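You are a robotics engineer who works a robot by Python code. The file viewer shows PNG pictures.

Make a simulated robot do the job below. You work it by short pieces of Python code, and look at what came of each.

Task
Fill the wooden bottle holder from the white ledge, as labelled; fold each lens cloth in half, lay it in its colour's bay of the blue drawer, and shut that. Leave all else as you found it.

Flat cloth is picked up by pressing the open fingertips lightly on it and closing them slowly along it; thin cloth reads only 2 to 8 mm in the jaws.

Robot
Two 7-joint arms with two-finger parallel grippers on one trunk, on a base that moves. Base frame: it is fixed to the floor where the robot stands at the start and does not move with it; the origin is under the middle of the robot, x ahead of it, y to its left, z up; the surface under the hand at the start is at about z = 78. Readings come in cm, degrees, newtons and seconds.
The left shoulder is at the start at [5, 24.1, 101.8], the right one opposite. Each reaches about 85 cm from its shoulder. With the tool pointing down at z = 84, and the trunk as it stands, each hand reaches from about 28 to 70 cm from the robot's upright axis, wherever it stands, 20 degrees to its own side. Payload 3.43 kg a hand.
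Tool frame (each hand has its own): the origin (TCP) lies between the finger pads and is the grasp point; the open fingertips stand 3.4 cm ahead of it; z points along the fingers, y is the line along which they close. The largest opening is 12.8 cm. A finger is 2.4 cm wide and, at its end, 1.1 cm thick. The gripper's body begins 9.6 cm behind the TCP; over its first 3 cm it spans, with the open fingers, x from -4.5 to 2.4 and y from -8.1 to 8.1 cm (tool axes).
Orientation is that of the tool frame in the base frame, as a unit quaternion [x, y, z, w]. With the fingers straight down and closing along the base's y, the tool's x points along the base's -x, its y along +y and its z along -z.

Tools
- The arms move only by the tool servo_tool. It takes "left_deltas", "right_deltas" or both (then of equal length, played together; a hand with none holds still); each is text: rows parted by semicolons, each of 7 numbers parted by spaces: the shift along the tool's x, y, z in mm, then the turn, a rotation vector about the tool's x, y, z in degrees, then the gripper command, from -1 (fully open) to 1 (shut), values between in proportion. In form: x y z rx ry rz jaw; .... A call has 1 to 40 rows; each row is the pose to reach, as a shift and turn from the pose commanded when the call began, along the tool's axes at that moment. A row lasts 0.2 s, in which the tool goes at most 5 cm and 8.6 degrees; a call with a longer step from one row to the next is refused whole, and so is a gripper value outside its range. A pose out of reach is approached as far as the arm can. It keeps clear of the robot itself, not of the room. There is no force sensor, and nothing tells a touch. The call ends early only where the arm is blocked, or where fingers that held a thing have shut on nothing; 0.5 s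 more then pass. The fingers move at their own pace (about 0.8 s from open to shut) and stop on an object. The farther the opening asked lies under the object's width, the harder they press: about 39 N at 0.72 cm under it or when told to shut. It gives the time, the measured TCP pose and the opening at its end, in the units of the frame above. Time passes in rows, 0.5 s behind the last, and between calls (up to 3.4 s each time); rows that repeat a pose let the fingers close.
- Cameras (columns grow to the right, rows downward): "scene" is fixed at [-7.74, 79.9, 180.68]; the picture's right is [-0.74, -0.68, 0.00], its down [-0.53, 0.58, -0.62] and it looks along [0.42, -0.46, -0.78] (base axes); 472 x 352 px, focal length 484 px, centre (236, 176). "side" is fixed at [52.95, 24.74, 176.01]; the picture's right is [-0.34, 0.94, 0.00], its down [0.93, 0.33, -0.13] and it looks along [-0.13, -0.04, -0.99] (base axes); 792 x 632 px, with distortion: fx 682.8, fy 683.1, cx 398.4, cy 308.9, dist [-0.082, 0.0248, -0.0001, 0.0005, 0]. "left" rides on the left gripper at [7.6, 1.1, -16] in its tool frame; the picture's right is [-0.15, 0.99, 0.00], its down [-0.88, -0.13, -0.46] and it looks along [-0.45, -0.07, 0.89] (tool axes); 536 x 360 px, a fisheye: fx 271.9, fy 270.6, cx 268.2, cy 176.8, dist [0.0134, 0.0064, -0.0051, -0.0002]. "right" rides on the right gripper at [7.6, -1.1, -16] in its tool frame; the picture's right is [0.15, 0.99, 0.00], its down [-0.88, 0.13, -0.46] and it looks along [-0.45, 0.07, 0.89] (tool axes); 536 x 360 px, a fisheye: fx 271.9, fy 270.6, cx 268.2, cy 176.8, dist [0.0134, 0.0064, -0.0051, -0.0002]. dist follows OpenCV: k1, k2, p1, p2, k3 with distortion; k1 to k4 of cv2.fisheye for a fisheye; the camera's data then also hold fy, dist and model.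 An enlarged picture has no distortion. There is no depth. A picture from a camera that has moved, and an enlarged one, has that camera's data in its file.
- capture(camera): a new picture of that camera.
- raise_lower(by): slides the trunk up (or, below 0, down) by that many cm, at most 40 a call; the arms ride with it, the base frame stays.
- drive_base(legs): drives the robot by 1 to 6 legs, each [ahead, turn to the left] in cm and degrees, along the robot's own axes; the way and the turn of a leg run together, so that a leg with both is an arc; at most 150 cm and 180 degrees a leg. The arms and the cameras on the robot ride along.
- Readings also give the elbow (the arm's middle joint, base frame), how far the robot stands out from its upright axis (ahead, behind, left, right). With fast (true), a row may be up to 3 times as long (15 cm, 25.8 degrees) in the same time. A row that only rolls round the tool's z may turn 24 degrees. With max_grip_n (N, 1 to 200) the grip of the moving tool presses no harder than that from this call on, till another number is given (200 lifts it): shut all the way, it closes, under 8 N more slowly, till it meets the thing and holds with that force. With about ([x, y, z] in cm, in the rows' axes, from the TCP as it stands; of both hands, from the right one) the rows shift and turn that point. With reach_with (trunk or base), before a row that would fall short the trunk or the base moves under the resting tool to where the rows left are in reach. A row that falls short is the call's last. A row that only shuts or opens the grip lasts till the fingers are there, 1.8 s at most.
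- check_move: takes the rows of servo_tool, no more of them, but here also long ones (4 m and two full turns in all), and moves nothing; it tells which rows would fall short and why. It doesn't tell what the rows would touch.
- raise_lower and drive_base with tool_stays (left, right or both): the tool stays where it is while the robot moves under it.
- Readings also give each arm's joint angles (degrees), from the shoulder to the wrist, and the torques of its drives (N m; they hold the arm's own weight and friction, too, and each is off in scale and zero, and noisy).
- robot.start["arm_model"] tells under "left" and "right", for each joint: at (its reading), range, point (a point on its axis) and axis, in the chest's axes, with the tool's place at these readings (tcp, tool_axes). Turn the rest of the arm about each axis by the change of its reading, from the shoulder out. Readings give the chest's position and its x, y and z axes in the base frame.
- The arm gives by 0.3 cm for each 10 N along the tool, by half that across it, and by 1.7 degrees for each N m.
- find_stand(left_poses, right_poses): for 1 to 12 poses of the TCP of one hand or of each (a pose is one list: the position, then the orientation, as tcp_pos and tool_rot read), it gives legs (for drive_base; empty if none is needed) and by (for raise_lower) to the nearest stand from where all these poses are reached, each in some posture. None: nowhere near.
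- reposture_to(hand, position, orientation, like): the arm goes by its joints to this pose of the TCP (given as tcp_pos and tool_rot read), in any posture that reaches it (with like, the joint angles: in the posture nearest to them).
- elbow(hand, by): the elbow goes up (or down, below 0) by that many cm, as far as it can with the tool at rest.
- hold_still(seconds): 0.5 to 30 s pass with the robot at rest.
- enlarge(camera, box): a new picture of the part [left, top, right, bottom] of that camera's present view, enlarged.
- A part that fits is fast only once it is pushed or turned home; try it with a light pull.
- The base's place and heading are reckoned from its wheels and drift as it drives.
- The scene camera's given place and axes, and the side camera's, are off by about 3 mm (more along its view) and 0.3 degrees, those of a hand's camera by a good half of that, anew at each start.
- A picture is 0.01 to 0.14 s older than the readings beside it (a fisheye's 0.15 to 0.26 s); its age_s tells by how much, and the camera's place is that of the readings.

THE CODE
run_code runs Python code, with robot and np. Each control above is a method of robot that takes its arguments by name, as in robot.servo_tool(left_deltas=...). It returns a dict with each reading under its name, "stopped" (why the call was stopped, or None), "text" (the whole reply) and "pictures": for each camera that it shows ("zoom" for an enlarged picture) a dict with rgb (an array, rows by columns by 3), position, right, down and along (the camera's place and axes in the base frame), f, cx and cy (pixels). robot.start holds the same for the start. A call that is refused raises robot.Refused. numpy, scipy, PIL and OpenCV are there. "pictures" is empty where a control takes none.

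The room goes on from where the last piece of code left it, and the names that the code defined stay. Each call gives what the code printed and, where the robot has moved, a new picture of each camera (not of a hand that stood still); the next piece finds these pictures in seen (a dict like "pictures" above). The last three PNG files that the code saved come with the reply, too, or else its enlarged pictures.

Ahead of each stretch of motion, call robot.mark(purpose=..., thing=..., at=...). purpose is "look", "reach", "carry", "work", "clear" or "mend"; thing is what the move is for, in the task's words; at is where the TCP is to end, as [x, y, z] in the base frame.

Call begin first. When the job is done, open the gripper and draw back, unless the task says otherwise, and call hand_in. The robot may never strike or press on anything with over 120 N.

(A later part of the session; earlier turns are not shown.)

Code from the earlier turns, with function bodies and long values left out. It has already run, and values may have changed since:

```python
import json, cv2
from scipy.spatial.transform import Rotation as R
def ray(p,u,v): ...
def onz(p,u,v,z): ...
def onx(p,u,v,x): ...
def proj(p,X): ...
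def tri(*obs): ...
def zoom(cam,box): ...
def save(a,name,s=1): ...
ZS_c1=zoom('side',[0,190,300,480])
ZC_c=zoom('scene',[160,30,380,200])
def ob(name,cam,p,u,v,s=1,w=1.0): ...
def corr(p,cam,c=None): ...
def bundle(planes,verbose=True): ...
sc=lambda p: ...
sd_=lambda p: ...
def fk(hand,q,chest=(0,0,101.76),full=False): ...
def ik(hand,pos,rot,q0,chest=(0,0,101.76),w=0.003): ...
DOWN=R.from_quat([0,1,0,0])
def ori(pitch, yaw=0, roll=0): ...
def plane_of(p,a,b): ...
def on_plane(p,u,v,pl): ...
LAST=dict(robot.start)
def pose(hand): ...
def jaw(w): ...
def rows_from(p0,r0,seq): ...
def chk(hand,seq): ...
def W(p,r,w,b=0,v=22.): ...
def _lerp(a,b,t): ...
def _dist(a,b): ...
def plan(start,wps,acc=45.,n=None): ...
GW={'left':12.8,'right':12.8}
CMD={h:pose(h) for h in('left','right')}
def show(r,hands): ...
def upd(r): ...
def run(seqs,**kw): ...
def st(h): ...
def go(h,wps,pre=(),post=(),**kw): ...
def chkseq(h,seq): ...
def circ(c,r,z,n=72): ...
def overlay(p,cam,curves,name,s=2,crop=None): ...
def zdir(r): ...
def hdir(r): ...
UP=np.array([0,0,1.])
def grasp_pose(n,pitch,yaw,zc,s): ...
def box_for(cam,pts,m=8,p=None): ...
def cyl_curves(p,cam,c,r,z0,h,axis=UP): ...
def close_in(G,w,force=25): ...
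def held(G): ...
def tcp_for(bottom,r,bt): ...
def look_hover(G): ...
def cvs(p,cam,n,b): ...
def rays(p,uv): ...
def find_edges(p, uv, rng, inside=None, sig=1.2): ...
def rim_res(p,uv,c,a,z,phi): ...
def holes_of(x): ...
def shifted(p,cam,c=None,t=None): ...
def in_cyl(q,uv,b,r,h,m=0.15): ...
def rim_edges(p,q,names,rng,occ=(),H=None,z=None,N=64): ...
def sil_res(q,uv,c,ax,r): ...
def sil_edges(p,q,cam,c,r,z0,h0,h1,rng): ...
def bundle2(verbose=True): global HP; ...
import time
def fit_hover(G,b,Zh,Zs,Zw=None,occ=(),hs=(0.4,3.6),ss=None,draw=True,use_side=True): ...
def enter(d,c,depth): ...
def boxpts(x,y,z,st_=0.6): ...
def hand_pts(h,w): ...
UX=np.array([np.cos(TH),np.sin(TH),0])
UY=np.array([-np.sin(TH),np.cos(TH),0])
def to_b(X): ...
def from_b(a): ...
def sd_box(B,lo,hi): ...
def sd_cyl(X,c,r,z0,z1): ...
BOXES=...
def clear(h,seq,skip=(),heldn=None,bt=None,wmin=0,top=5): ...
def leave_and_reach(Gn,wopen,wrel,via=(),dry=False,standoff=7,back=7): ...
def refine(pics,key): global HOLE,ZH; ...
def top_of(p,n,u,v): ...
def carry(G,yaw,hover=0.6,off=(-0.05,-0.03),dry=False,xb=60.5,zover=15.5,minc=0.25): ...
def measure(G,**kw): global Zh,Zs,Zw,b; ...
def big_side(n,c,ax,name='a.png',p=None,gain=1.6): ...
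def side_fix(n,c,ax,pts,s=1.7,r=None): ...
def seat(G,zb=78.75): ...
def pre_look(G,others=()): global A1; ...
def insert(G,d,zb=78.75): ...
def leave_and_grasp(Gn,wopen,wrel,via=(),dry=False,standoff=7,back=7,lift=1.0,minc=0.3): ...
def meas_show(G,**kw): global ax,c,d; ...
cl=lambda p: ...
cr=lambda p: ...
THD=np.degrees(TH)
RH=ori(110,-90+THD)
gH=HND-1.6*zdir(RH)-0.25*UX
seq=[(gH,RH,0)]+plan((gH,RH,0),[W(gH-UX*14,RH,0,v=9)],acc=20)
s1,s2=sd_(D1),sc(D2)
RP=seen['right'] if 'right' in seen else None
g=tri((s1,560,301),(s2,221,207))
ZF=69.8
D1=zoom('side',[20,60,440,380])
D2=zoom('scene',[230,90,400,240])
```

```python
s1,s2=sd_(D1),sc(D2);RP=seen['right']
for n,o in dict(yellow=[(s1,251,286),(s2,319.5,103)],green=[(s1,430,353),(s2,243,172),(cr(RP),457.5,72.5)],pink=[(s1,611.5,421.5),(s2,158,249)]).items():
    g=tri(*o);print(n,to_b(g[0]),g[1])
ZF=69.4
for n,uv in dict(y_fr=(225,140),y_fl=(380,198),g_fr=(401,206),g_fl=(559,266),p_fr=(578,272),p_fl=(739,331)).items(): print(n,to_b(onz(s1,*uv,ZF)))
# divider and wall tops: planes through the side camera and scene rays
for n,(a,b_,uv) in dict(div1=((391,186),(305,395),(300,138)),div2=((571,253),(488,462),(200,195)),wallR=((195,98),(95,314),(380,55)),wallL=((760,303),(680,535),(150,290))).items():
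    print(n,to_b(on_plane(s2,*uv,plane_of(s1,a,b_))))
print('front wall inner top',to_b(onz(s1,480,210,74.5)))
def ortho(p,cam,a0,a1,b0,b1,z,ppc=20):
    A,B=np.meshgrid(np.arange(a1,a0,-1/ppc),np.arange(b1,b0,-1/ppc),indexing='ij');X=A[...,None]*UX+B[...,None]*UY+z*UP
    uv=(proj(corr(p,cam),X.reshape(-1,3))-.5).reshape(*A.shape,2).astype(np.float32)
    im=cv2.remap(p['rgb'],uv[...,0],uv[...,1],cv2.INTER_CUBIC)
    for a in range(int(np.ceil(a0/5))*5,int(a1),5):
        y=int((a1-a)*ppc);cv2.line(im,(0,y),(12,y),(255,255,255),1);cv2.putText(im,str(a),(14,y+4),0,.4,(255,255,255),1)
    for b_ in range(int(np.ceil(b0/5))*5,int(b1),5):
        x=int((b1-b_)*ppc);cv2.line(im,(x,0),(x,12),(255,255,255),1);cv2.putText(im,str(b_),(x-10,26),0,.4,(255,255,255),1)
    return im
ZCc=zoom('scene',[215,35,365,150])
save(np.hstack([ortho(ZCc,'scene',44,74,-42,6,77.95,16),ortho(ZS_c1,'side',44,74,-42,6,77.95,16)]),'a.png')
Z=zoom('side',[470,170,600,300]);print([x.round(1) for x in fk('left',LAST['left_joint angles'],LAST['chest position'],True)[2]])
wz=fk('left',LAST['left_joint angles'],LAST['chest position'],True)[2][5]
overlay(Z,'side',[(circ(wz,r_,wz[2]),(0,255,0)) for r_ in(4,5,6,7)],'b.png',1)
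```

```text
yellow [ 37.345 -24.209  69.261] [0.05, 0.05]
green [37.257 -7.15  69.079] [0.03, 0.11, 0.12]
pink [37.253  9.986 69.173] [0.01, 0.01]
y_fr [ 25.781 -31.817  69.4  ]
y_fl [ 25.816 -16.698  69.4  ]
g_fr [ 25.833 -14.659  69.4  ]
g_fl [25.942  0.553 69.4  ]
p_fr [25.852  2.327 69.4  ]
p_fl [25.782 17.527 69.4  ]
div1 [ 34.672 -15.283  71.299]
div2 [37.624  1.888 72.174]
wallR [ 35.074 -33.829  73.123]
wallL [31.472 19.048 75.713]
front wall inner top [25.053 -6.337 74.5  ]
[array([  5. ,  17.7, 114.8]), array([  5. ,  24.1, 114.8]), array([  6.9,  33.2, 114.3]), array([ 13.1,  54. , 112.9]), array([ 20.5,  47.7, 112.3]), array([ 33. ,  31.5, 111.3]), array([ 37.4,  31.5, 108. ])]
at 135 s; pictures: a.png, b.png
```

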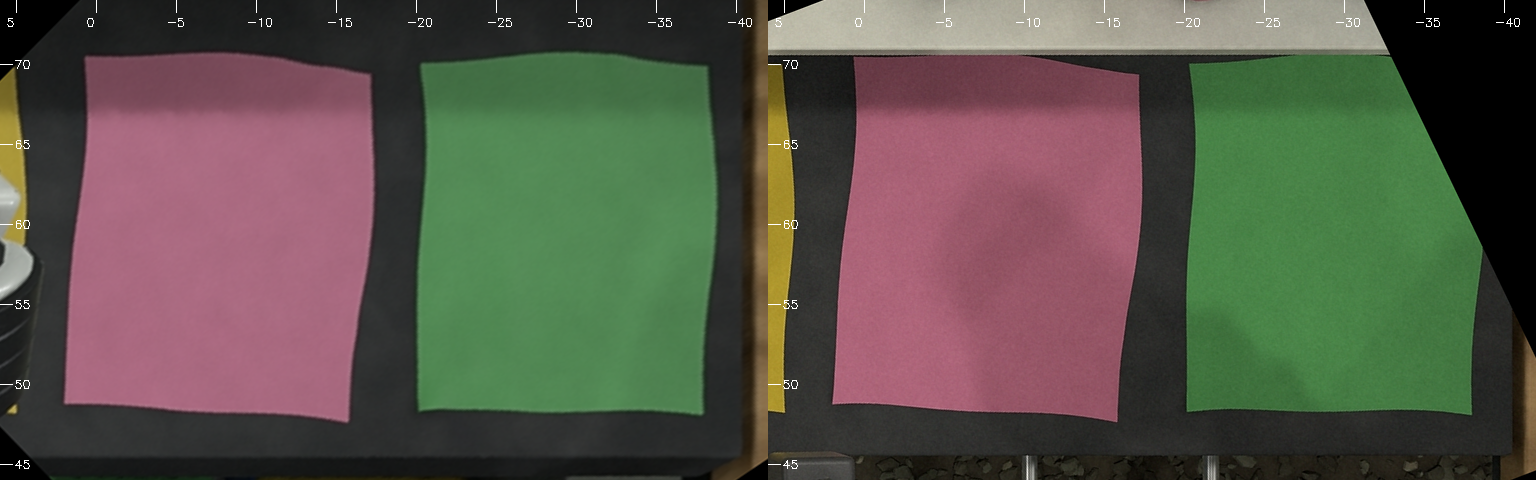

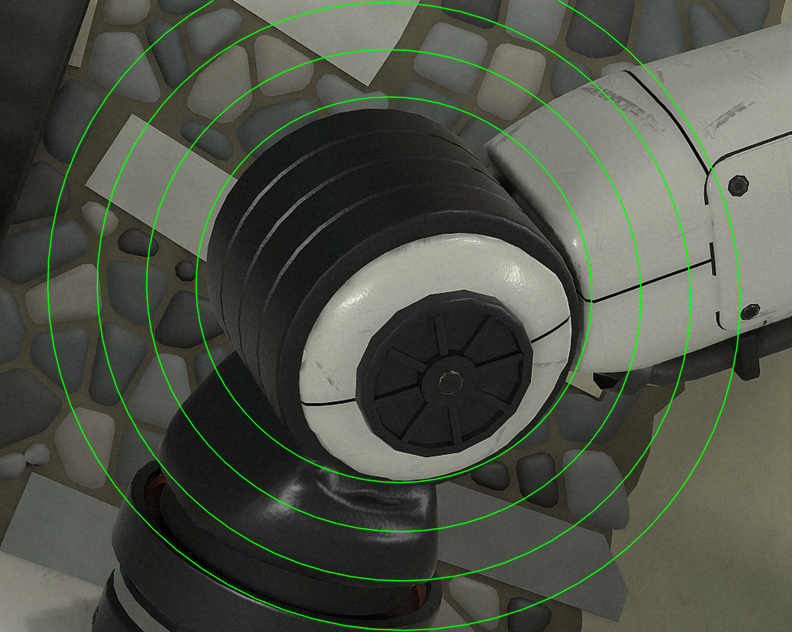

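```python
ZF=69.2;ZT=77.95
BOXES.update({'dfront':((22.85,-33.9,68.9),(25.1,20.3,75.5)),'dfloor':((25,-33,68.5),(50,19,ZF)),'dR':((25,-33.2,69),(50,-32.5,75.2)),'dL':((25,18.3,69),(50,19.1,75.2)),
 'div1':((25,-16.0,69),(50,-15.3,72.3)),'div2':((25,1.1,69),(50,1.9,72.3)),'ledge':((66.55,-33,100.0),(75,63.5,101.7))})
_BODY=np.vstack([boxpts((-4.5,2.4),(-8.1,8.1),(-12.6,-9.6),1),boxpts((-4,3),(-7,7),(-15,-12.6),1.2),boxpts((-4,4),(-4.2,4.2),(-28,-15),1.5)])
CL={'green':(59.2,-29.25,-0.5),'pink':(59.1,-7.6,-3.6),'yellow':(59.05,14.0,0.5)}
def cloth_pose(n,h,ztip):
    a,b_,y=CL[n];return from_b([a,b_,ztip+3.4]),ori(90,THD+y+(-90 if h=='right' else 90))
p,q=CMD['right'];cp,cq=cloth_pose('green','right',ZT+0.8)
r1=ori(128,-90+THD)
wps=[W(p+UP*8.0-UY*2.5,r1,2.7,b=2.0,v=16),W(from_b([36,-27,86.5]),ori(108,-90+THD),7,b=8),W(cp+UP*1.2-UX*6,cq,8,b=3),W(cp,cq,8,v=12)]
seq=plan((p,q,2.7),wps);print(len(seq),chkseq('right',seq));GW['right']=2.7;clear('right',seq,top=6);GW['right']=0
print(np.array([np.r_[to_b(s[0]+3.4*zdir(s[1])),s[2]] for s in seq[:8]]))
```

```text
17 every row is in reach
clearance [(('fing', 'dfront'), (0.35, 0)), (('fing', 'bench'), (0.85, 16)), (('body', 'ledge'), (2.86, 16)), (('fing', 'dfloor'), (3.16, 0)), (('fing', 'div1'), (3.24, 0)), (('fing', 'dR'), (4.77, 14))]
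[[ 19.45  -18.161  70.715   2.7  ]
 [ 19.45  -18.54   72.814   2.7  ]
 [ 19.45  -19.014  75.393   2.7  ]
 [ 19.561 -19.466  77.613   2.729]
 [ 21.132 -20.239  78.987   3.137]
 [ 23.919 -21.298  79.769   3.861]
 [ 27.836 -22.795  80.882   4.879]
 [ 31.857 -24.273  81.866   5.851]]
at 135 s; pictures: scene, side
```

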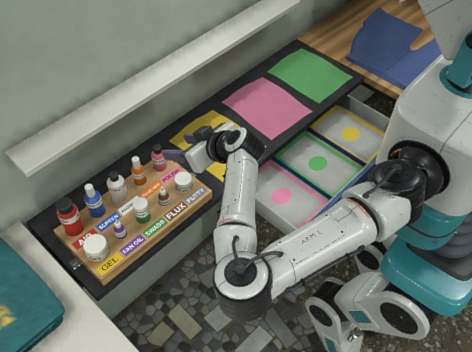

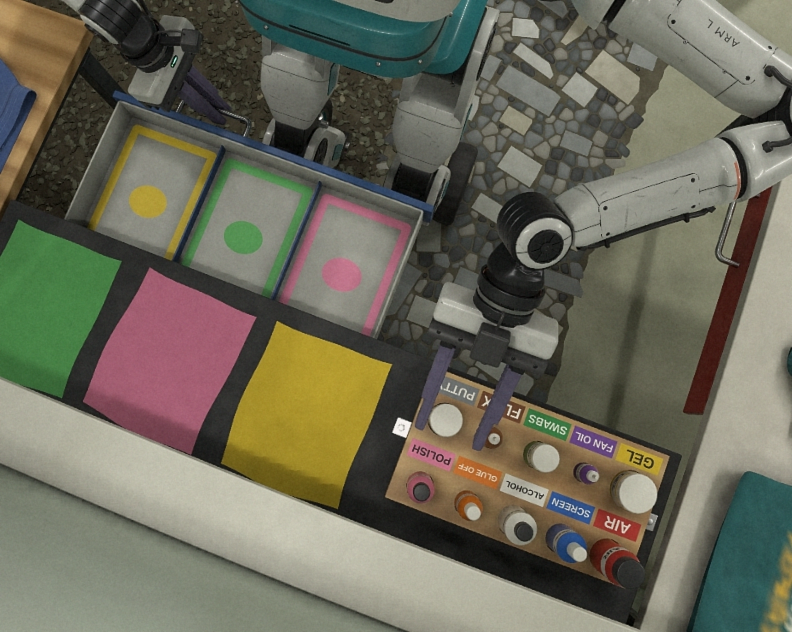

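```python
p,q=CMD['right']
robot.mark(purpose='clear',thing='blue drawer',at=(p+UP*8).round(1).tolist())
run({'right':[(p,q,2.3)]})
cp,cq=cloth_pose('green','right',ZT-0.1)
wps=[W(p+UP*8.0-UY*2.5,r1,2.3,b=2.0,v=16),W(from_b([36,-27,86.5]),ori(108,-90+THD),7,b=8),W(cp+UP*2.4-UX*5,cq,8,b=3),W(cp+UP*1.6,cq,8,b=0.9,v=12),W(cp,cq,8,v=3)]
seq=plan((p,q,2.3),wps);t=chkseq('right',seq);print(len(seq),t);assert 'every' in t
robot.mark(purpose='reach',thing='green lens cloth',at=cp.round(1).tolist())
r=run({'right':seq},max_grip_n=25);print(LAST['right_joint torques'])
Z=zoom('right',[130,30,410,240]);Z2=zoom('scene',[255,35,365,120])
```

```text
t=135.9 | right p=[ 19.08 -19.57  73.25] err=[-0.    -0.005  0.046] ang=0.18 open=2.28 q=[47, 76, -102, 141, -136, 48, -15] chest 114.79 
19 every row is in reach
t=140.6 | right p=[ 58.7  -30.37  81.56] err=[0.069 0.004 0.31 ] ang=0.21 open=7.94 q=[78, 36, -86, 60, -97, 82, -65] chest 114.84 
[14.04, 0.09, 5.92, -0.02, 0.44, 0.08, -0.01]
at 141 s; pictures: scene, right, side, 243_zoom.png, 244_zoom.png
```

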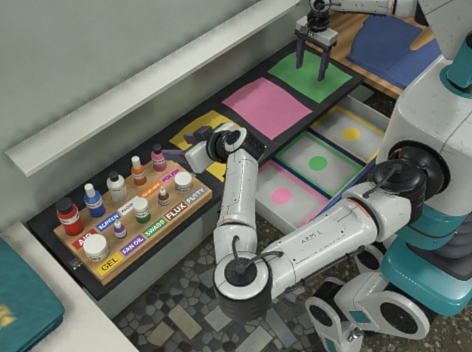

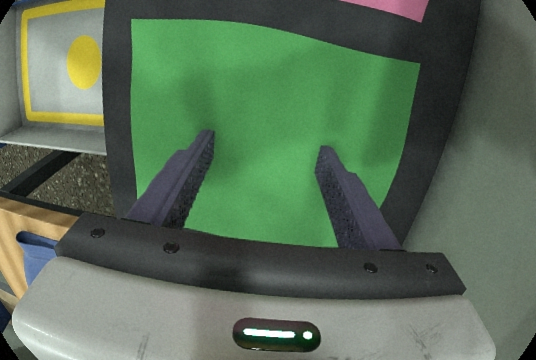

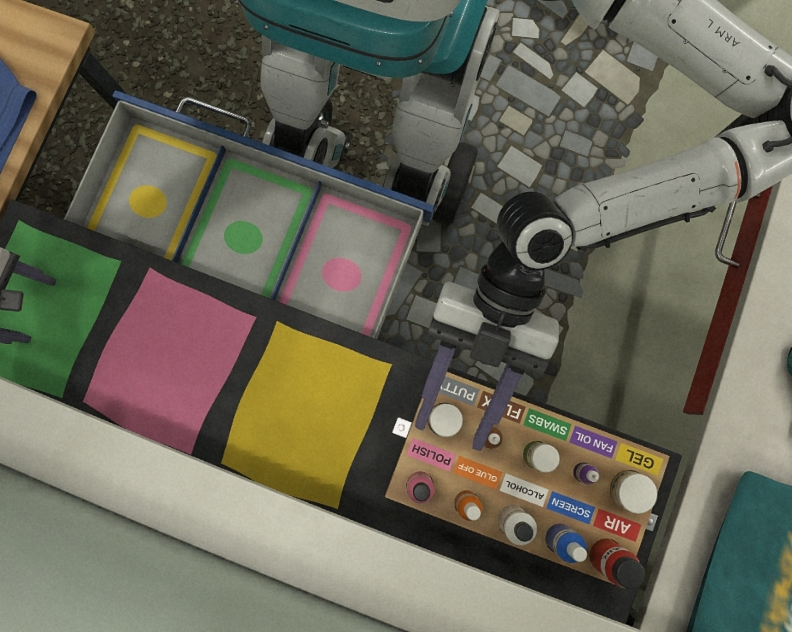

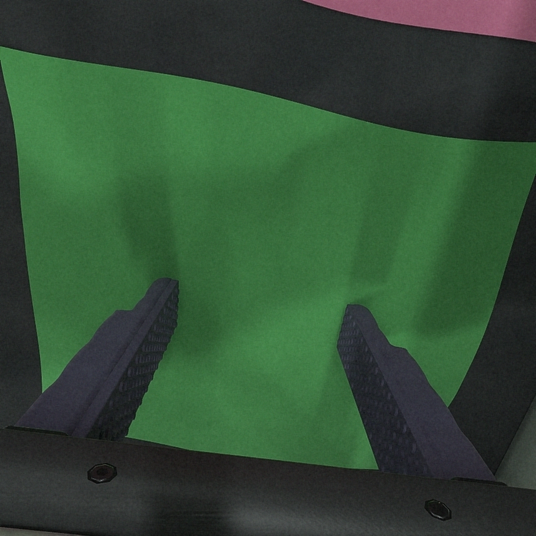

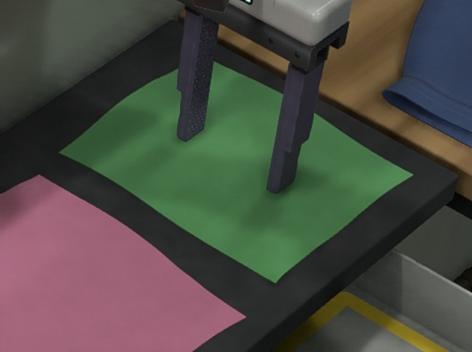

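```python
p,q=CMD['right']
robot.mark(purpose='work',thing='green lens cloth',at=p.round(1).tolist())
ws=np.linspace(8,4,9)[1:]
r=run({'right':[(p+UP*0.01*(i+1),q,w) for i,w in enumerate(ws)]})
Z=zoom('right',[130,10,410,240]);Z2=zoom('scene',[255,35,365,120])
```

```text
t=144.2 | right p=[ 58.73 -30.31  81.56] err=[0.099 0.064 0.23 ] ang=0.39 open=3.89 q=[78, 36, -86, 60, -97, 82, -64] chest 114.84
at 144 s; pictures: scene, right, side, 247_zoom.png, 248_zoom.png
```

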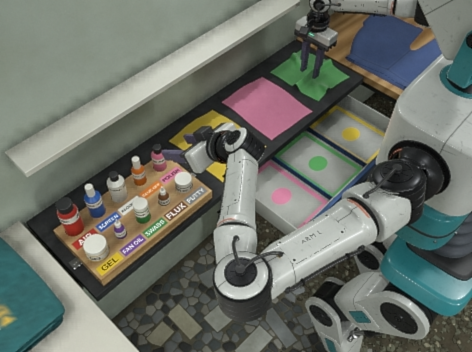

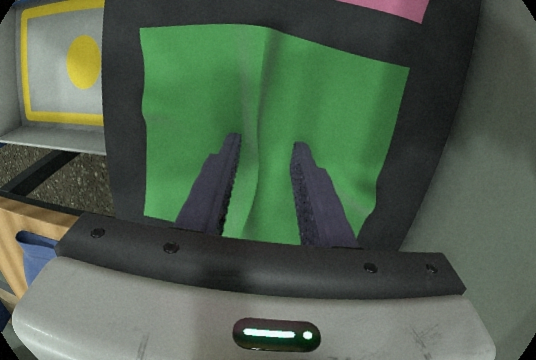

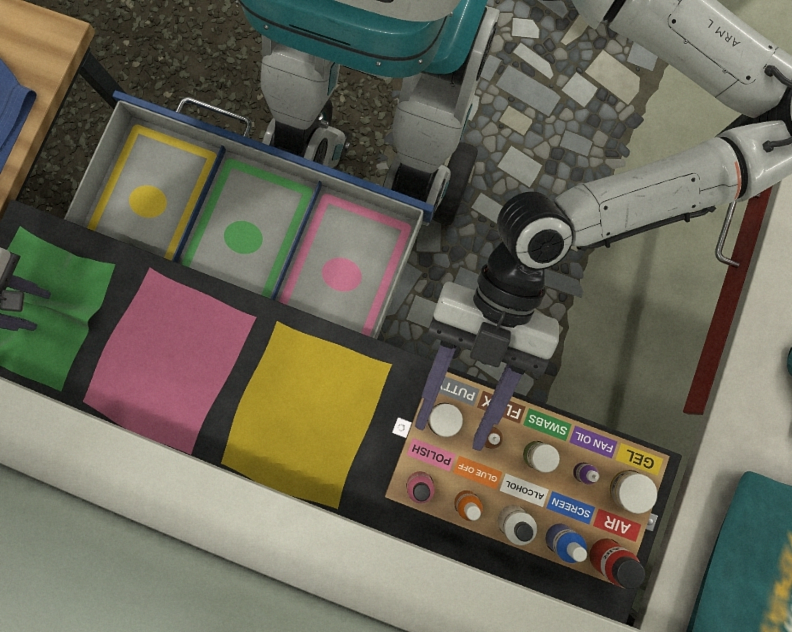

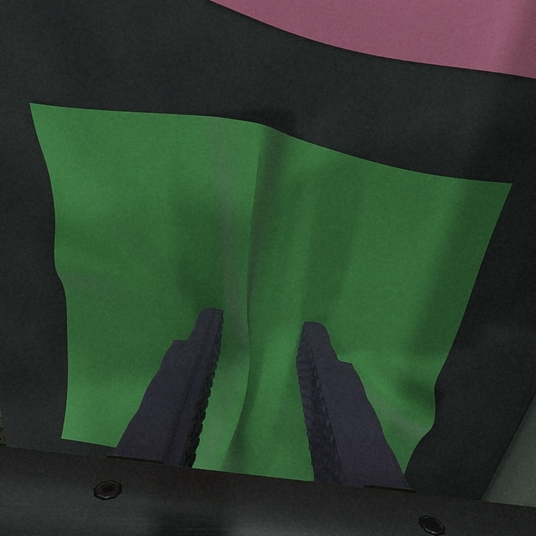

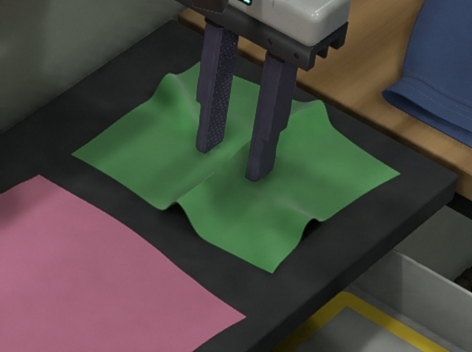

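```python
def pair(c,yaw,d,tl=0,tr=0,lean=0):
    # c: midpoint between the fingertip ends (bench coords); yaw: crease direction (0 = along b, left hand at +b); cameras outward
    Rp=R.from_euler('z',THD+yaw,degrees=True)*R.from_euler('y',lean,degrees=True);o={}
    for h,sg,t in(('left',1,tl),('right',-1,tr)):
        r_=Rp*R.from_euler('x',-sg*t,degrees=True)*ori(90,-sg*90)
        tip=from_b(c)+Rp.apply([0,sg*d/2,0])+UP*1.0*np.sin(np.radians(abs(t)))
        o[h]=(tip-3.4*zdir(r_),r_)
    return o
o=pair((59.2,-29.25,78.15),0,13,20,0)
for h in o: print(h,o[h][0],'cam dir',o[h][1].apply([1,0,0]),'z',zdir(o[h][1]))
def fs(ps):
    L=[np.r_[o['left'][0],o['left'][1].as_quat()].round(3).tolist() for o in ps];Rr=[np.r_[o['right'][0],o['right'][1].as_quat()].round(3).tolist() for o in ps]
    return robot.find_stand(left_poses=L,right_poses=Rr)['text']
for tl in(0,15,25): print('green',tl,fs([pair((59.2,-29.25,78.15),0,13,tl,0)]))
print('pink',fs([pair((59.1,-7.6,78.15),-3.6,13,8,0)]))
for tr in(0,15): print('yellow',fs([pair((59.05,14,78.15),0,13,0,tr)]))
for n,b_ in(('y',-24.2),('g',-7.1),('p',10)):
    for yw in(90,-90): print('bay',n,yw,fs([pair((35.3,b_,70),yw,13),pair((35.3,b_,84),yw,13)]))
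Z=zoom('scene',[330,150,472,352]);Z2=zoom('side',[220,0,520,230])
```

```text
left [ 58.778 -22.712  81.687] cam dir [ 0.018  0.94  -0.342] z [-0.007 -0.342 -0.94 ]
right [ 58.507 -36.873  81.55 ] cam dir [-0.019 -1.     0.   ] z [ 0.  0. -1.]
green 0 legs: None
by: None
green 15 legs: None
by: None
green 25 legs: None
by: None
pink legs: [[0.0, 45.0], [10.61, 0.0], [0.0, -45.0]]
by: -10.0
yellow legs: [[0.0, 63.4], [16.77, 0.0], [0.0, -63.4]]
by: -10.0
yellow legs: [[0.0, 45.0], [10.61, 0.0], [0.0, -45.0]]
by: -10.0
bay y 90 legs: [[0.0, -90.0], [15.0, 0.0], [0.0, 90.0]]
by: 0.0
bay y -90 legs: [[0.0, -90.0], [15.0, 0.0], [0.0, 75.0]]
by: 0.0
bay g 90 legs: []
by: 0.0
bay g -90 legs: [[0.0, -90.0], [7.5, 0.0], [0.0, 90.0]]
by: 0.0
bay p 90 legs: [[0.0, -90.0], [-7.5, 0.0], [0.0, 90.0]]
by: 0.0
bay p -90 legs: []
by: 0.0
at 144 s; pictures: scene, side, 262_zoom.png, 263_zoom.png
```

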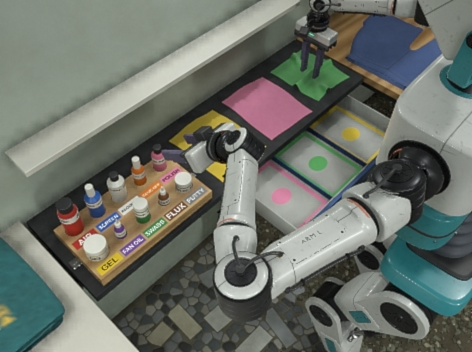

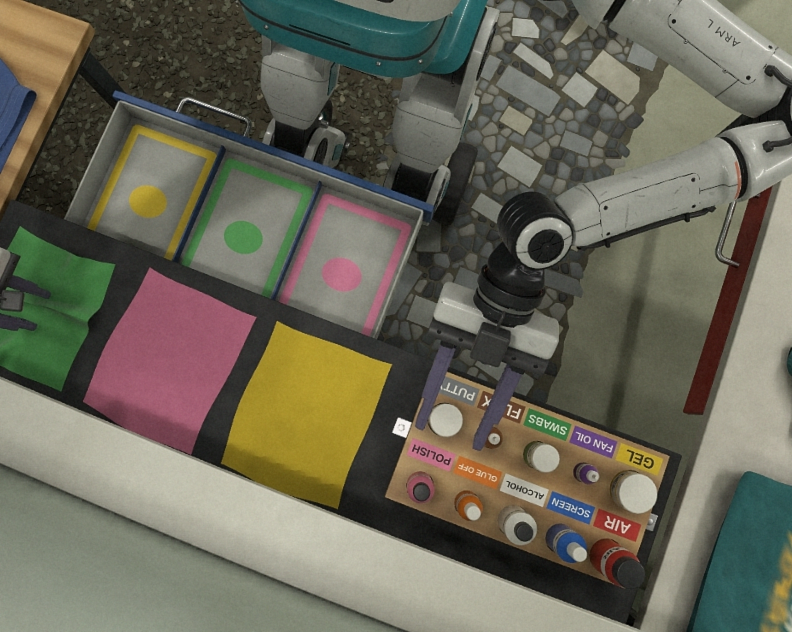

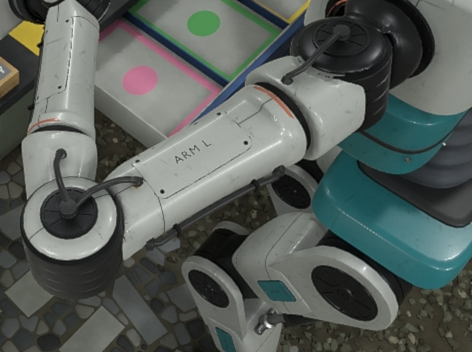

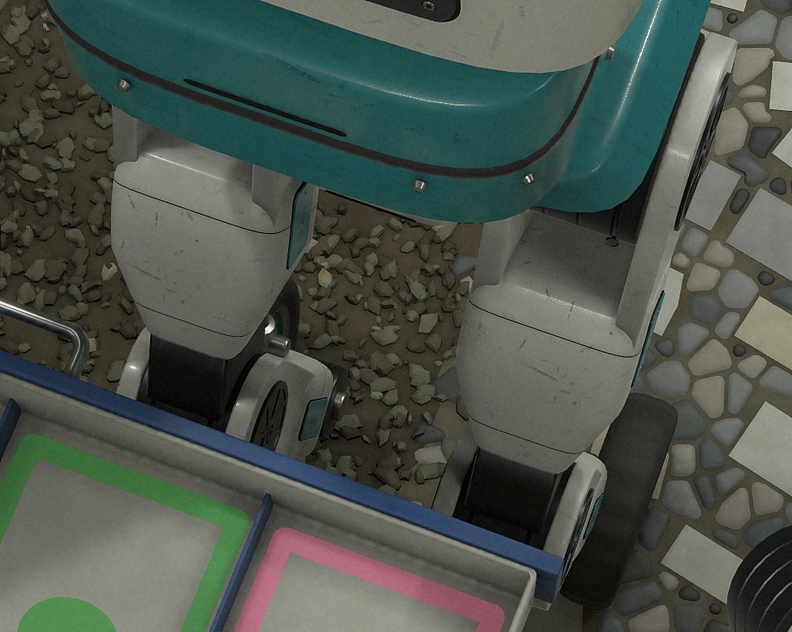

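```python
def pair(c,yaw,d,tl=20,tr=20,ll=0,lr=0,dz=(0,0)):
    # cameras inward; tl,tr outward tilts along the crease; ll,lr lean about the crease (wrist toward local +x)
    Rz=R.from_euler('z',THD+yaw,degrees=True);o={}
    for h,sg,t,l,e in(('left',1,tl,ll,dz[0]),('right',-1,tr,lr,dz[1])):
        r_=Rz*R.from_euler('y',l,degrees=True)*R.from_euler('x',-sg*t,degrees=True)*ori(90,sg*90)
        tip=from_b(c)+Rz.apply([0,sg*d/2,0])+UP*(0.9*np.sin(np.radians(abs(t)))+e)
        o[h]=(tip-3.4*zdir(r_),r_)
    return o
def chk2(os,w=1.0,shift=(0,0,0),turn=0):
    Rt=R.from_euler('z',-turn,degrees=True)
    kw={h+'_deltas':rows_from(*CMD[h],[(Rt.apply(o[h][0]-np.array(shift)),Rt*o[h][1],o.get('w',w)) for o in os]) for h in('left','right')}
    return robot.check_move(**kw)['text']
def hh(o,w=0.5):
    from scipy.spatial import cKDTree
    X={h:{k:o[h][1].apply(v)+o[h][0] for k,v in hand_pts(h,w).items()} for h in('left','right')}
    return min((round(float(cKDTree(a).query(b_)[0].min()),1),ka,kb) for ka,a in X['left'].items() for kb,b_ in X['right'].items())
wide=pair((45,0,88),0,40,25,25)
for d_,t in[(12,25),(12,20),(12,15),(12,10),(10,20),(10,15)]:
    o=pair((45,0,88),0,d_,t,t);print(d_,t,hh(o),chk2([wide,o])[:170])
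for d_,t,l in[(12,0,15),(12,5,15),(11,5,15),(11,5,10),(11,10,10),(11,0,20)]:
    for sg in(1,-1):
        o=pair((45,0,88),0,d_,t,t,sg*l,-sg*l);print(d_,t,sg*l,hh(o),chk2([wide,pair((45,0,88),0,20,20,20,sg*l,-sg*l),o])[:170])
```

```text
12 25 (8.1, 'cam', 'cam') every row is in reach
12 20 (4.5, 'cam', 'cam') every row is in reach
12 15 (1.0, 'cam', 'cam') every row is in reach
12 10 (0.1, 'cam', 'cam') every row is in reach
10 20 (2.5, 'cam', 'cam') every row is in reach
10 15 (0.1, 'cam', 'cam') every row is in reach
12 0 15 (0.4, 'cam', 'body') every row is in reach
12 0 -15 (0.4, 'body', 'cam') every row is in reach
12 5 15 (1.6, 'cam', 'body') every row is in reach
12 5 -15 (1.6, 'body', 'cam') every row is in reach
11 5 15 (0.6, 'cam', 'body') every row is in reach
11 5 -15 (0.6, 'body', 'cam') every row is in reach
11 5 10 (0.3, 'cam', 'body') every row is in reach
11 5 -10 (0.3, 'body', 'cam') every row is in reach
11 10 10 (1.6, 'cam', 'cam') every row is in reach
11 10 -10 (1.6, 'cam', 'cam') every row is in reach
11 0 20 (0.7, 'cam', 'body') every row is in reach
11 0 -20 (0.7, 'body', 'cam') every row is in reach
at 144 s; pictures: scene, side
```

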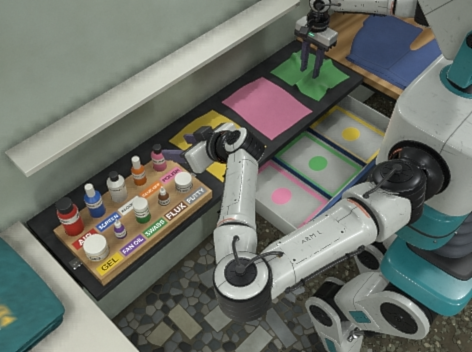

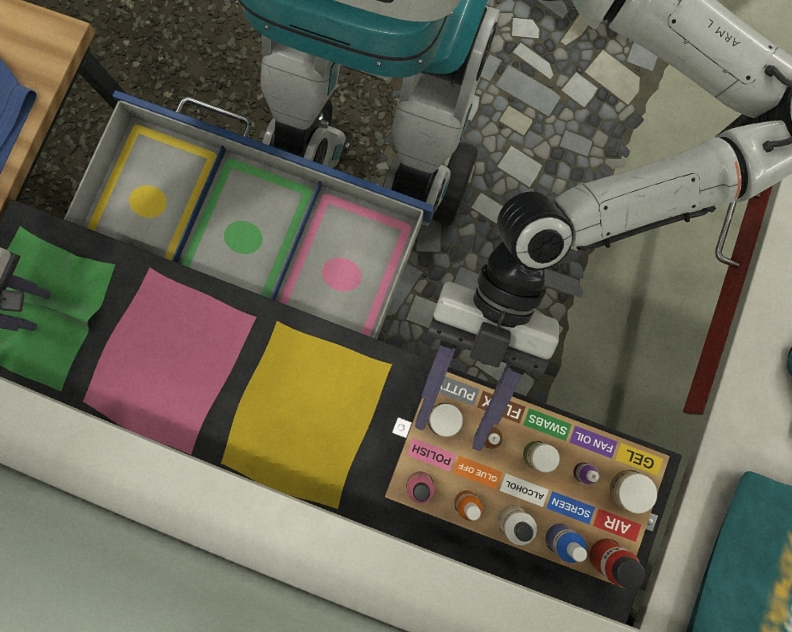

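```python
print('overlap test',chk2([wide,pair((45,0,88),0,3,0,0)])[:200])
def wire(x,y,z):
    c=np.array([[a,b_,e] for a in x for b_ in y for e in z],float);return [np.linspace(c[i],c[j],8) for i in range(8) for j in range(i) if (c[i]!=c[j]).sum()==1]
def hand_wire(p,q,sg):
    cb=[(wire((5,10.5),sorted((-1.5*sg,3.7*sg)),(-20,-14.5)),(0,255,0)),(wire((-4.5,2.4),(-8.1,8.1),(-12.6,-9.6)),(255,0,0)),(wire((-4,3),(-7,7),(-15,-12.6)),(255,255,0))]
    return [(q.apply(w)+p,col) for ws,col in cb for w in ws]
Z=zoom('scene',[285,0,355,55])
a=overlay(Z,'scene',hand_wire(*pose('right'),-1),None,1.6)
b_=overlay(D1,'side',hand_wire(gH-UX*22.3,RH,-1),None,3,crop=(500,0,1300,563))
c_=overlay(ZC_c,'scene',hand_wire(np.array([43.16,8.96,94.44]),DOWN,1),None,3,crop=(600,100,1100,663))
save(np.hstack([a[:563],b_,c_]),'a.png')
print('pelvis corner',[onz(sd_(Z2),600,210,z).round(1) for z in(65,70,75)],'chest',[onz(sd_(Z2),300,182,z).round(1) for z in(90,95,100)])
print(tri((sd_(Z2),528,179),(sc(zoom('scene',[330,150,472,352])),376,232)))
```

```text
overlap test left hand would fall short: row 2 (row 2: the arm would meet the other arm; short by 2.7 cm and 3.0 degrees; another posture of the arm reaches the last pose; with reach_with the robot looks for a pla
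pelvis corner [array([-2.8, 13.5, 65. ]), array([-0.3, 14. , 70. ]), array([ 2.2, 14.5, 75. ])] chest [array([13.6,  0.9, 90. ]), array([15.9,  2.2, 95. ]), array([ 18.2,   3.6, 100. ])]
(array([-3.723,  7.285, 66.871]), [1.68, 1.68])
at 144 s; pictures: scene, side
```

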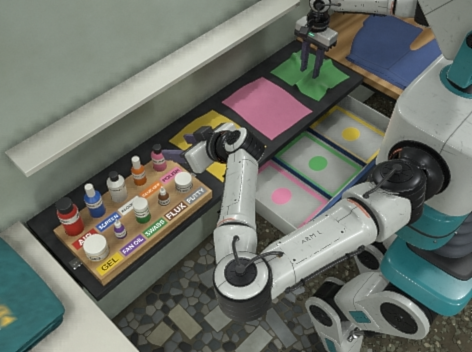

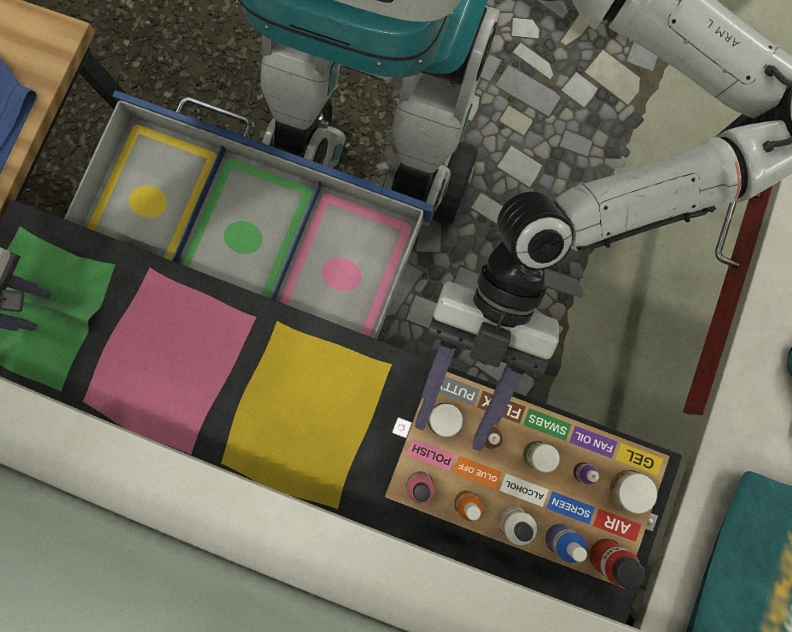

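View /workdir/runs/start0/a.png

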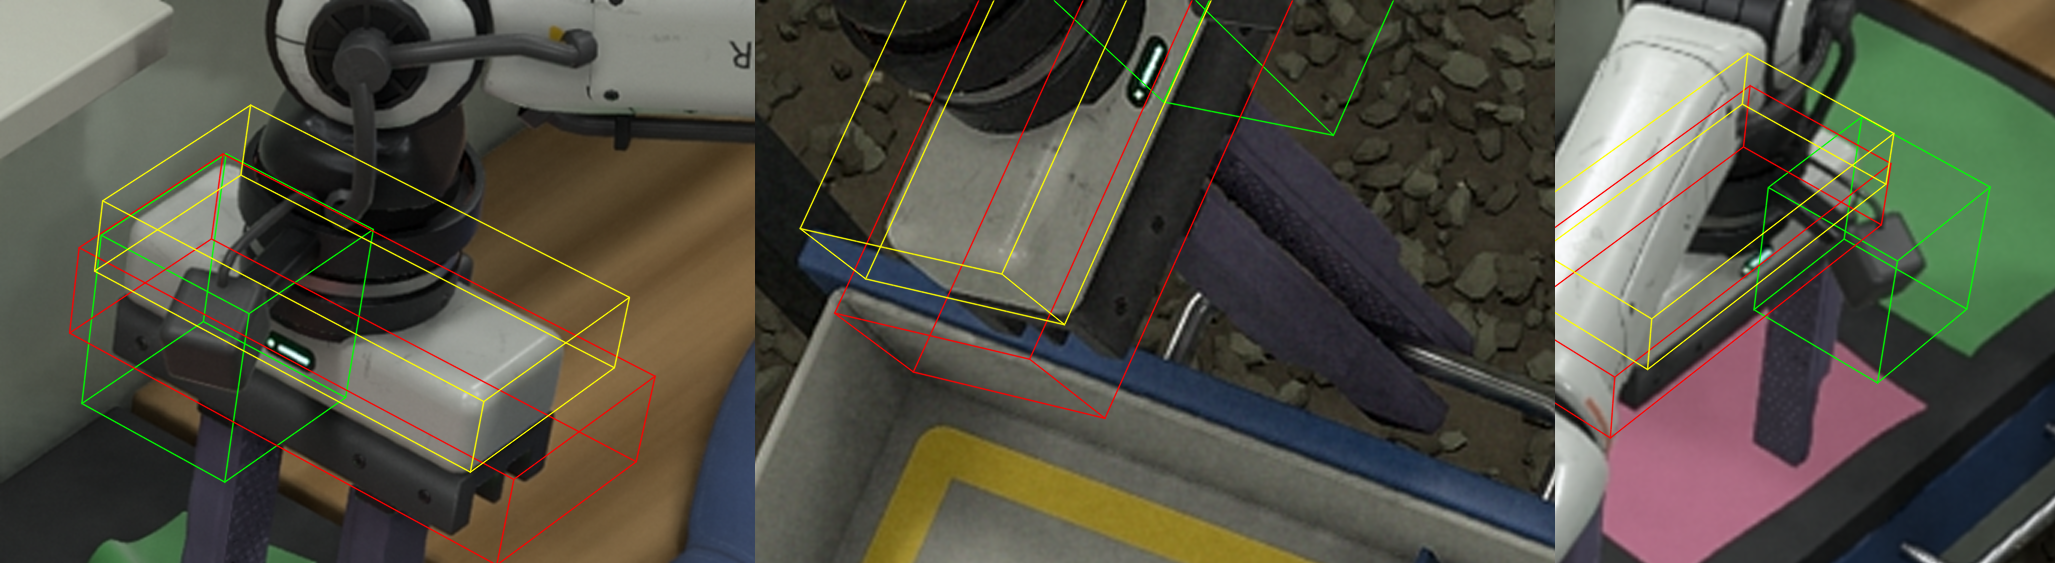

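```python
_CAM={h:np.vstack([boxpts((6.2,9.9),sorted((-0.4*s,2.8*s)),(-18.8,-15.2),0.7),boxpts((3,6.2),sorted((-0.5*s,2.0*s)),(-18.5,-16),0.8)]) for h,s in(('left',1),('right',-1))}
_BODY=np.vstack([boxpts((-2.4,2.4),(-7.1,7.1),(-14.6,-9.6),0.9),boxpts((-4.5,-2.4),(-2.5,2.5),(-14,-9.6),0.9),boxpts((-3.8,3.8),(-3.8,3.8),(-28,-14.6),1.3)])
def short(t): return 'OK' if 'every row' in t else t[:135].replace(' would fall short','').replace(' (1 is at the shoulder)','')
for X in(0,6,9):
  for dz in(0,-8):
    sh=(X,0,dz);print('--- base',X,'chest',114.8+dz)
    for n,c,opts in[('green',(59.2,-29.25,78.15),[(20,16),(30,10),(40,10)]),('pink',(59.1,-7.6,78.15),[(16,16),(25,12)]),('yellow',(59.05,14,78.15),[(16,16),(10,25)])]:
        for tl,tr in opts:
            print(n,tl,tr,short(chk2([pair((48,c[1]*0.5,84),0,30,25,25),pair(c,0,12,tl,tr)],shift=sh)))
```

```text
--- base 0 chest 114.8
green 20 16 left hand: row 2 (row 2: the arm would meet the robot's body; short by 8.6 cm and 2.0 degrees; no clear posture reache
green 30 10 left hand: row 2 (row 2: the arm would meet the robot's body; short by 6.6 cm and 1.0 degrees; no clear posture reache
green 40 10 left hand: row 2 (row 2: the arm would meet the robot's body; short by 4.9 cm and 3.0 degrees; no clear posture reache
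pink 16 16 OK
pink 25 12 OK
yellow 16 16 OK
yellow 10 25 OK
--- base 0 chest 106.8
green 20 16 left hand: row 2 (row 2: the arm would meet the robot's body; short by 7.9 cm and 2.0 degrees; no clear posture reache
green 30 10 left hand: row 2 (row 2: the arm would meet the robot's body; short by 5.5 cm and 1.0 degrees; no clear posture reache
green 40 10 left hand: row 2 (row 2: the arm would meet the robot's body; short by 3.3 cm and 2.0 degrees; no clear posture reache
pink 16 16 OK
pink 25 12 OK
yellow 16 16 OK
yellow 10 25 OK
--- base 6 chest 114.8
green 20 16 left hand: row 2 (row 2: the arm would meet the robot's body; short by 5.0 cm and 1.0 degrees; no clear posture reache
green 30 10 left hand: row 2 (row 2: the arm would meet the robot's body; short by 2.2 cm and 0.0 degrees; no clear posture reache
green 40 10 OK
pink 16 16 OK
pink 25 12 OK
yellow 16 16 OK
yellow 10 25 OK
--- base 6 chest 106.8
green 20 16 left hand: row 2 (row 2: the arm would meet the robot's body; short by 4.1 cm and 1.0 degrees; no clear posture reache
green 30 10 left hand: row 2 (row 2: the arm would meet the robot's body; short by 1.1 cm and 0.0 degrees; no clear posture reache
green 40 10 OK
pink 16 16 OK
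pink 25 12 OK
yellow 16 16 OK
yellow 10 25 OK
--- base 9 chest 114.8
green 20 16 left hand: row 2 (row 2: the arm would meet the robot's body; short by 3.4 cm and 1.0 degrees; no clear posture reache
green 30 10 OK
green 40 10 OK
pink 16 16 OK
pink 25 12 OK
yellow 16 16 OK
yellow 10 25 OK
--- base 9 chest 106.8
green 20 16 left hand: row 2 (row 2: the arm would meet the robot's body; short by 2.6 cm and 0.0 degrees; no clear posture reache
green 30 10 OK
green 40 10 OK
pink 16 16 OK
pink 25 12 OK
yellow 16 16 OK
yellow 10 25 OK
at 144 s; pictures: scene, side
```

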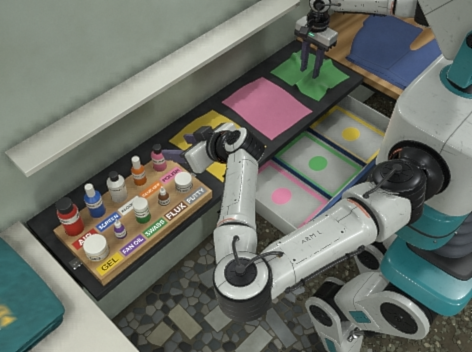

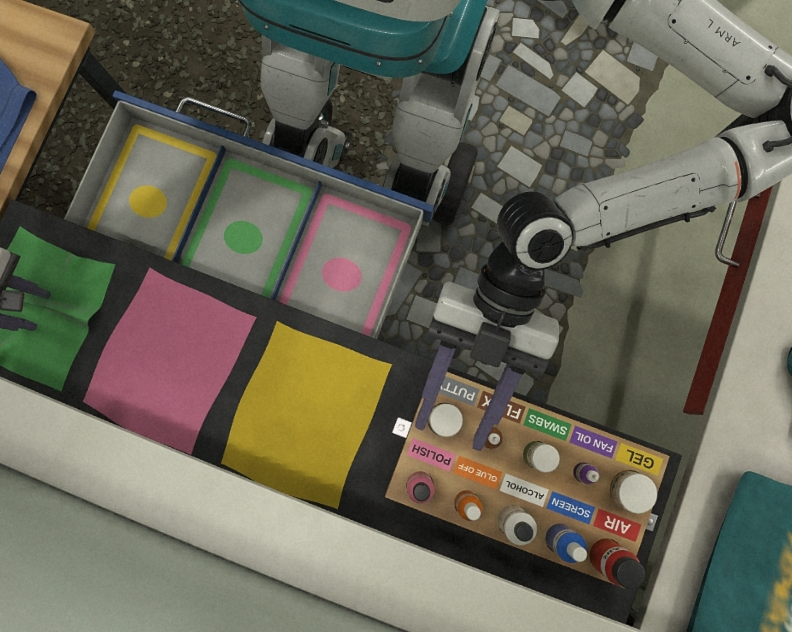

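```python
BAY={'yellow':-24.2,'green':-7.1,'pink':10.0}
def envc(o,w=1.0):
    res=[]
    for h in('left','right'):
        for pn,v in hand_pts(h,w).items():
            B=to_b(o[h][1].apply(v)+o[h][0])
            for k,(lo,hi) in BOXES.items():
                if k=='dfloor' and pn=='fing': continue
                res.append((round(float(sd_box(B,lo,hi).min()),1),h,pn,k))
    return sorted(res)[:2]
def baypair(n,yaw,s,bt,zt,tn=20,tf=9,ln=22,lf=22,a=35.0,d=11.5):
    # s: +1 wrists lean toward +b; bt: tip offset from the bay's centre along s
    k=s*np.sign(yaw)
    if yaw>0: return pair((a,BAY[n]+s*bt,zt),yaw,d,tn,tf,k*ln,k*lf)
    return pair((a,BAY[n]+s*bt,zt),yaw,d,tf,tn,k*lf,k*ln)
for n,s in(('yellow',1),('green',1),('green',-1),('pink',-1)):
    for yaw in(90,-90):
        os=[pair((48,0,88),0,30,25,25),pair((48,BAY[n]*.5,88),0,12,16,16),pair((42,BAY[n]*.7,88),yaw/2,12,16,16),baypair(n,yaw,s,-5.5,86,ln=10,lf=10),baypair(n,yaw,s,-5.5,77.5,ln=15,lf=15),baypair(n,yaw,s,2.7,70.0)]
        print(n,s,yaw,short(chk2(os)),'|',hh(os[-1]),envc(os[-1],2.0))
```

```text
yellow 1 90 left hand: row 4, 5, 6 (row 4: the arm would meet the robot's body; short by 16.3 cm and 264.0 degrees; another postur | (1.8, 'cam', 'cam') [(0.2, 'left', 'fing', 'dfront'), (1.2, 'right', 'body', 'bench')]
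yellow 1 -90 left hand: row 4, 5, 6 (row 4: the arm would meet the robot's body; short by 13.8 cm and 36.0 degrees; the last pose i | (1.8, 'cam', 'cam') [(0.2, 'right', 'fing', 'dfront'), (1.2, 'left', 'body', 'bench')]
green 1 90 left hand: row 4 (row 4: the arm would meet the robot's body; short by 8.7 cm and 181.0 degrees; another posture of th | (1.8, 'cam', 'cam') [(0.2, 'left', 'fing', 'dfront'), (1.2, 'right', 'body', 'bench')]
green 1 -90 right hand: row 4 (row 4: joint 4 at its end; short by 3.2 cm and 15.0 degrees; another posture | (1.8, 'cam', 'cam') [(0.2, 'right', 'fing', 'dfront'), (1.2, 'left', 'body', 'bench')]
green -1 90 left hand: row 6 (row 6: the arm would meet the robot's body; short by 6.7 cm and 5.0 degrees; no clear posture reache | (1.8, 'cam', 'cam') [(0.2, 'left', 'fing', 'dfront'), (1.2, 'right', 'body', 'bench')]
green -1 -90 left hand: row 6 (row 6: the arm would meet the robot's body; short by 7.1 cm and 4.0 degrees; no clear posture reache | (1.8, 'cam', 'cam') [(0.2, 'right', 'fing', 'dfront'), (1.2, 'left', 'body', 'bench')]
pink -1 90 left hand: row 4, 5 (row 4: joint 4 at its end; short by 3.9 cm and 21.0 degrees; another postu | (1.8, 'cam', 'cam') [(0.2, 'left', 'fing', 'dfront'), (1.2, 'right', 'body', 'bench')]
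pink -1 -90 OK | (1.8, 'cam', 'cam') [(0.2, 'right', 'fing', 'dfront'), (1.2, 'left', 'body', 'bench')]
at 144 s; pictures: scene, side
```

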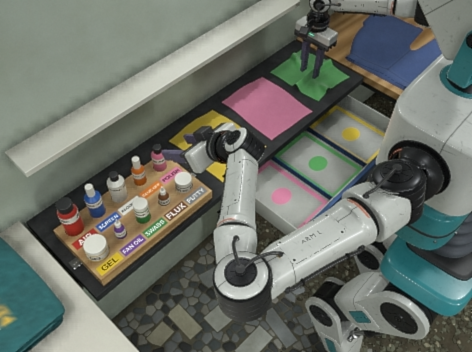

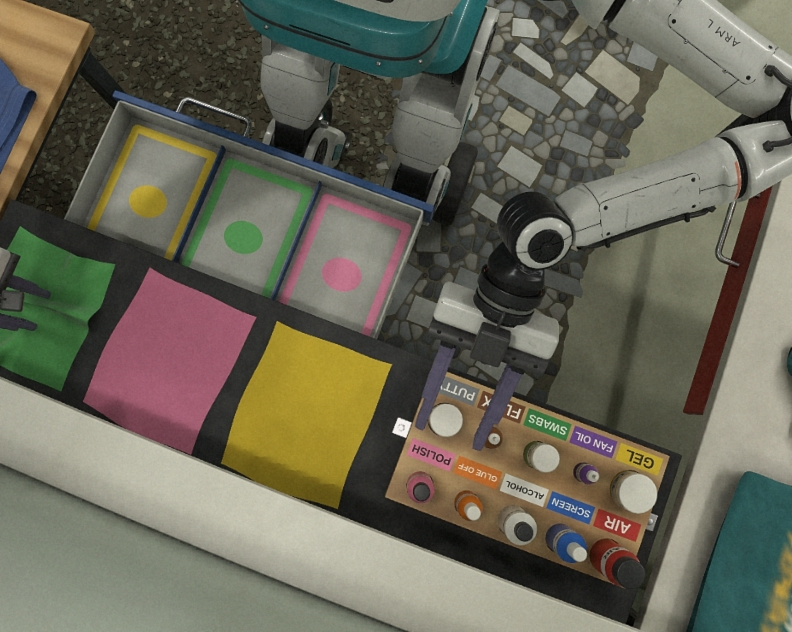

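```python
def bp(n,yaw,bt,zt,tn,tf,Ll,Lr,a=35.2,d=12):
    # Ll,Lr: lean of each wrist toward +b (deg); bt: tip offset from bay centre along +b
    k=np.sign(yaw);tl,tr=(tn,tf) if yaw>0 else (tf,tn)
    return pair((a,BAY[n]+bt,zt),yaw,d,tl,tr,k*Ll,k*Lr)
for tn,tf in[(5,5),(8,8),(10,8)]:
    for dl in(15,20,25,30):
        print(tn,tf,dl,[hh(bp('green',y,0,70,tn,tf,dl/2,-dl/2))[0] for y in(90,-90)],end=' ; ')
    print()
t0=time.time()
for n,opts in(('green',[(1,14,-14),(1,25,-3),(-1,14,-14),(-1,3,-25)]),('yellow',[(1,30,2),(1,40,10),(-1,30,2)]),('pink',[(-1,3,-25),(-1,14,-14)])):
  for s,Ll,Lr in opts:
    for yaw in(90,-90):
        os=[pair((48,0,88),0,30,25,25),pair((48,BAY[n]*.5,88),0,12,16,16),bp(n,yaw/2,-BAY[n]*.3,86,12,12,Ll/2,Lr/2,a=41),bp(n,yaw,-s*5.5,82,8,8,Ll,Lr),bp(n,yaw,-s*5.5,78,8,8,Ll,Lr),bp(n,yaw,s*3.4,69.9,8,8,Ll,Lr)]
        print(n,s,Ll,Lr,yaw,short(chk2(os))[:95],'|',envc(os[-1],2.0)[0])
print(time.time()-t0)
```

```text
5 5 15 [1.7, 1.7] ; 5 5 20 [1.7, 1.7] ; 5 5 25 [2.5, 2.5] ; 5 5 30 [2.9, 2.9] ; 
8 8 15 [2.0, 2.0] ; 8 8 20 [3.7, 3.7] ; 8 8 25 [4.1, 4.1] ; 8 8 30 [4.9, 4.9] ; 
10 8 15 [2.0, 2.0] ; 10 8 20 [3.7, 3.7] ; 10 8 25 [4.8, 4.8] ; 10 8 30 [5.7, 5.7] ; 
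green 1 14 -14 90 left hand: row 4, 5, 6 (row 4: the arm would meet the robot's body; short by 8.3 cm and 180.0 d | (1.5, 'left', 'fing', 'div2')
green 1 14 -14 -90 right hand: row 4 (row 4: joint 4 at its end; short by 1.2 cm and 5.0 degrees; another posture  | (1.5, 'left', 'fing', 'div2')
green 1 25 -3 90 left hand: row 4 (row 4: the arm would meet the robot's body; short by 8.4 cm and 182.0 degrees | (0.7, 'left', 'fing', 'div2')
green 1 25 -3 -90 OK | (0.5, 'left', 'body', 'bench')
green -1 14 -14 90 left hand: row 4, 5, 6 (row 4: the arm would meet the robot's body; short by 5.0 cm and 178.0 d | (1.5, 'right', 'fing', 'div1')
green -1 14 -14 -90 OK | (1.5, 'right', 'fing', 'div1')
green -1 3 -25 90 left hand: row 4, 5, 6 (row 4: the arm would meet the robot's body; short by 1.0 cm and 35.0 de | (0.5, 'right', 'body', 'bench')
green -1 3 -25 -90 OK | (0.7, 'right', 'fing', 'div1')
yellow 1 30 2 90 left hand: row 4, 5 (row 4: the arm would meet the robot's body; short by 15.3 cm and 256.0 deg | (0.3, 'left', 'fing', 'div1')
yellow 1 30 2 -90 left hand: row 4, 5, 6 (row 4: the arm would meet the robot's body; short by 3.1 cm and 8.0 deg | (0.1, 'left', 'body', 'bench')
yellow 1 40 10 90 left hand: row 4 (row 4: the arm would meet the robot's body; short by 15.0 cm and 251.0 degree | (-0.3, 'left', 'fing', 'div1')
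yellow 1 40 10 -90 right hand: row 4, 5 (row 4: joint 4 at its end; short by 5.4 cm and 21.0 degrees; another post | (-0.3, 'left', 'body', 'bench')
yellow -1 30 2 90 left hand: row 4 (row 4: the arm would meet the robot's body; short by 8.2 cm and 241.0 degrees | (1.5, 'left', 'fing', 'dfront')
yellow -1 30 2 -90 left hand: row 6 (row 6: the arm would meet the robot's body; short by 3.9 cm and 0.0 degrees;  | (0.1, 'left', 'body', 'bench')
pink -1 3 -25 90 left hand: row 4, 5, 6 (row 4: joint 4 at its end; short by 6.4 cm and 215.0 degrees; another p | (0.5, 'right', 'body', 'bench')
pink -1 3 -25 -90 OK | (0.6, 'right', 'fing', 'div2')
pink -1 14 -14 90 left hand: row 4, 5, 6 (row 4: joint 4 at its end; short by 6.6 cm and 207.0 degrees; another p | (1.4, 'right', 'fing', 'div2')
pink -1 14 -14 -90 OK | (1.4, 'right', 'fing', 'div2')
23.988377809524536
at 144 s; pictures: scene, side
```

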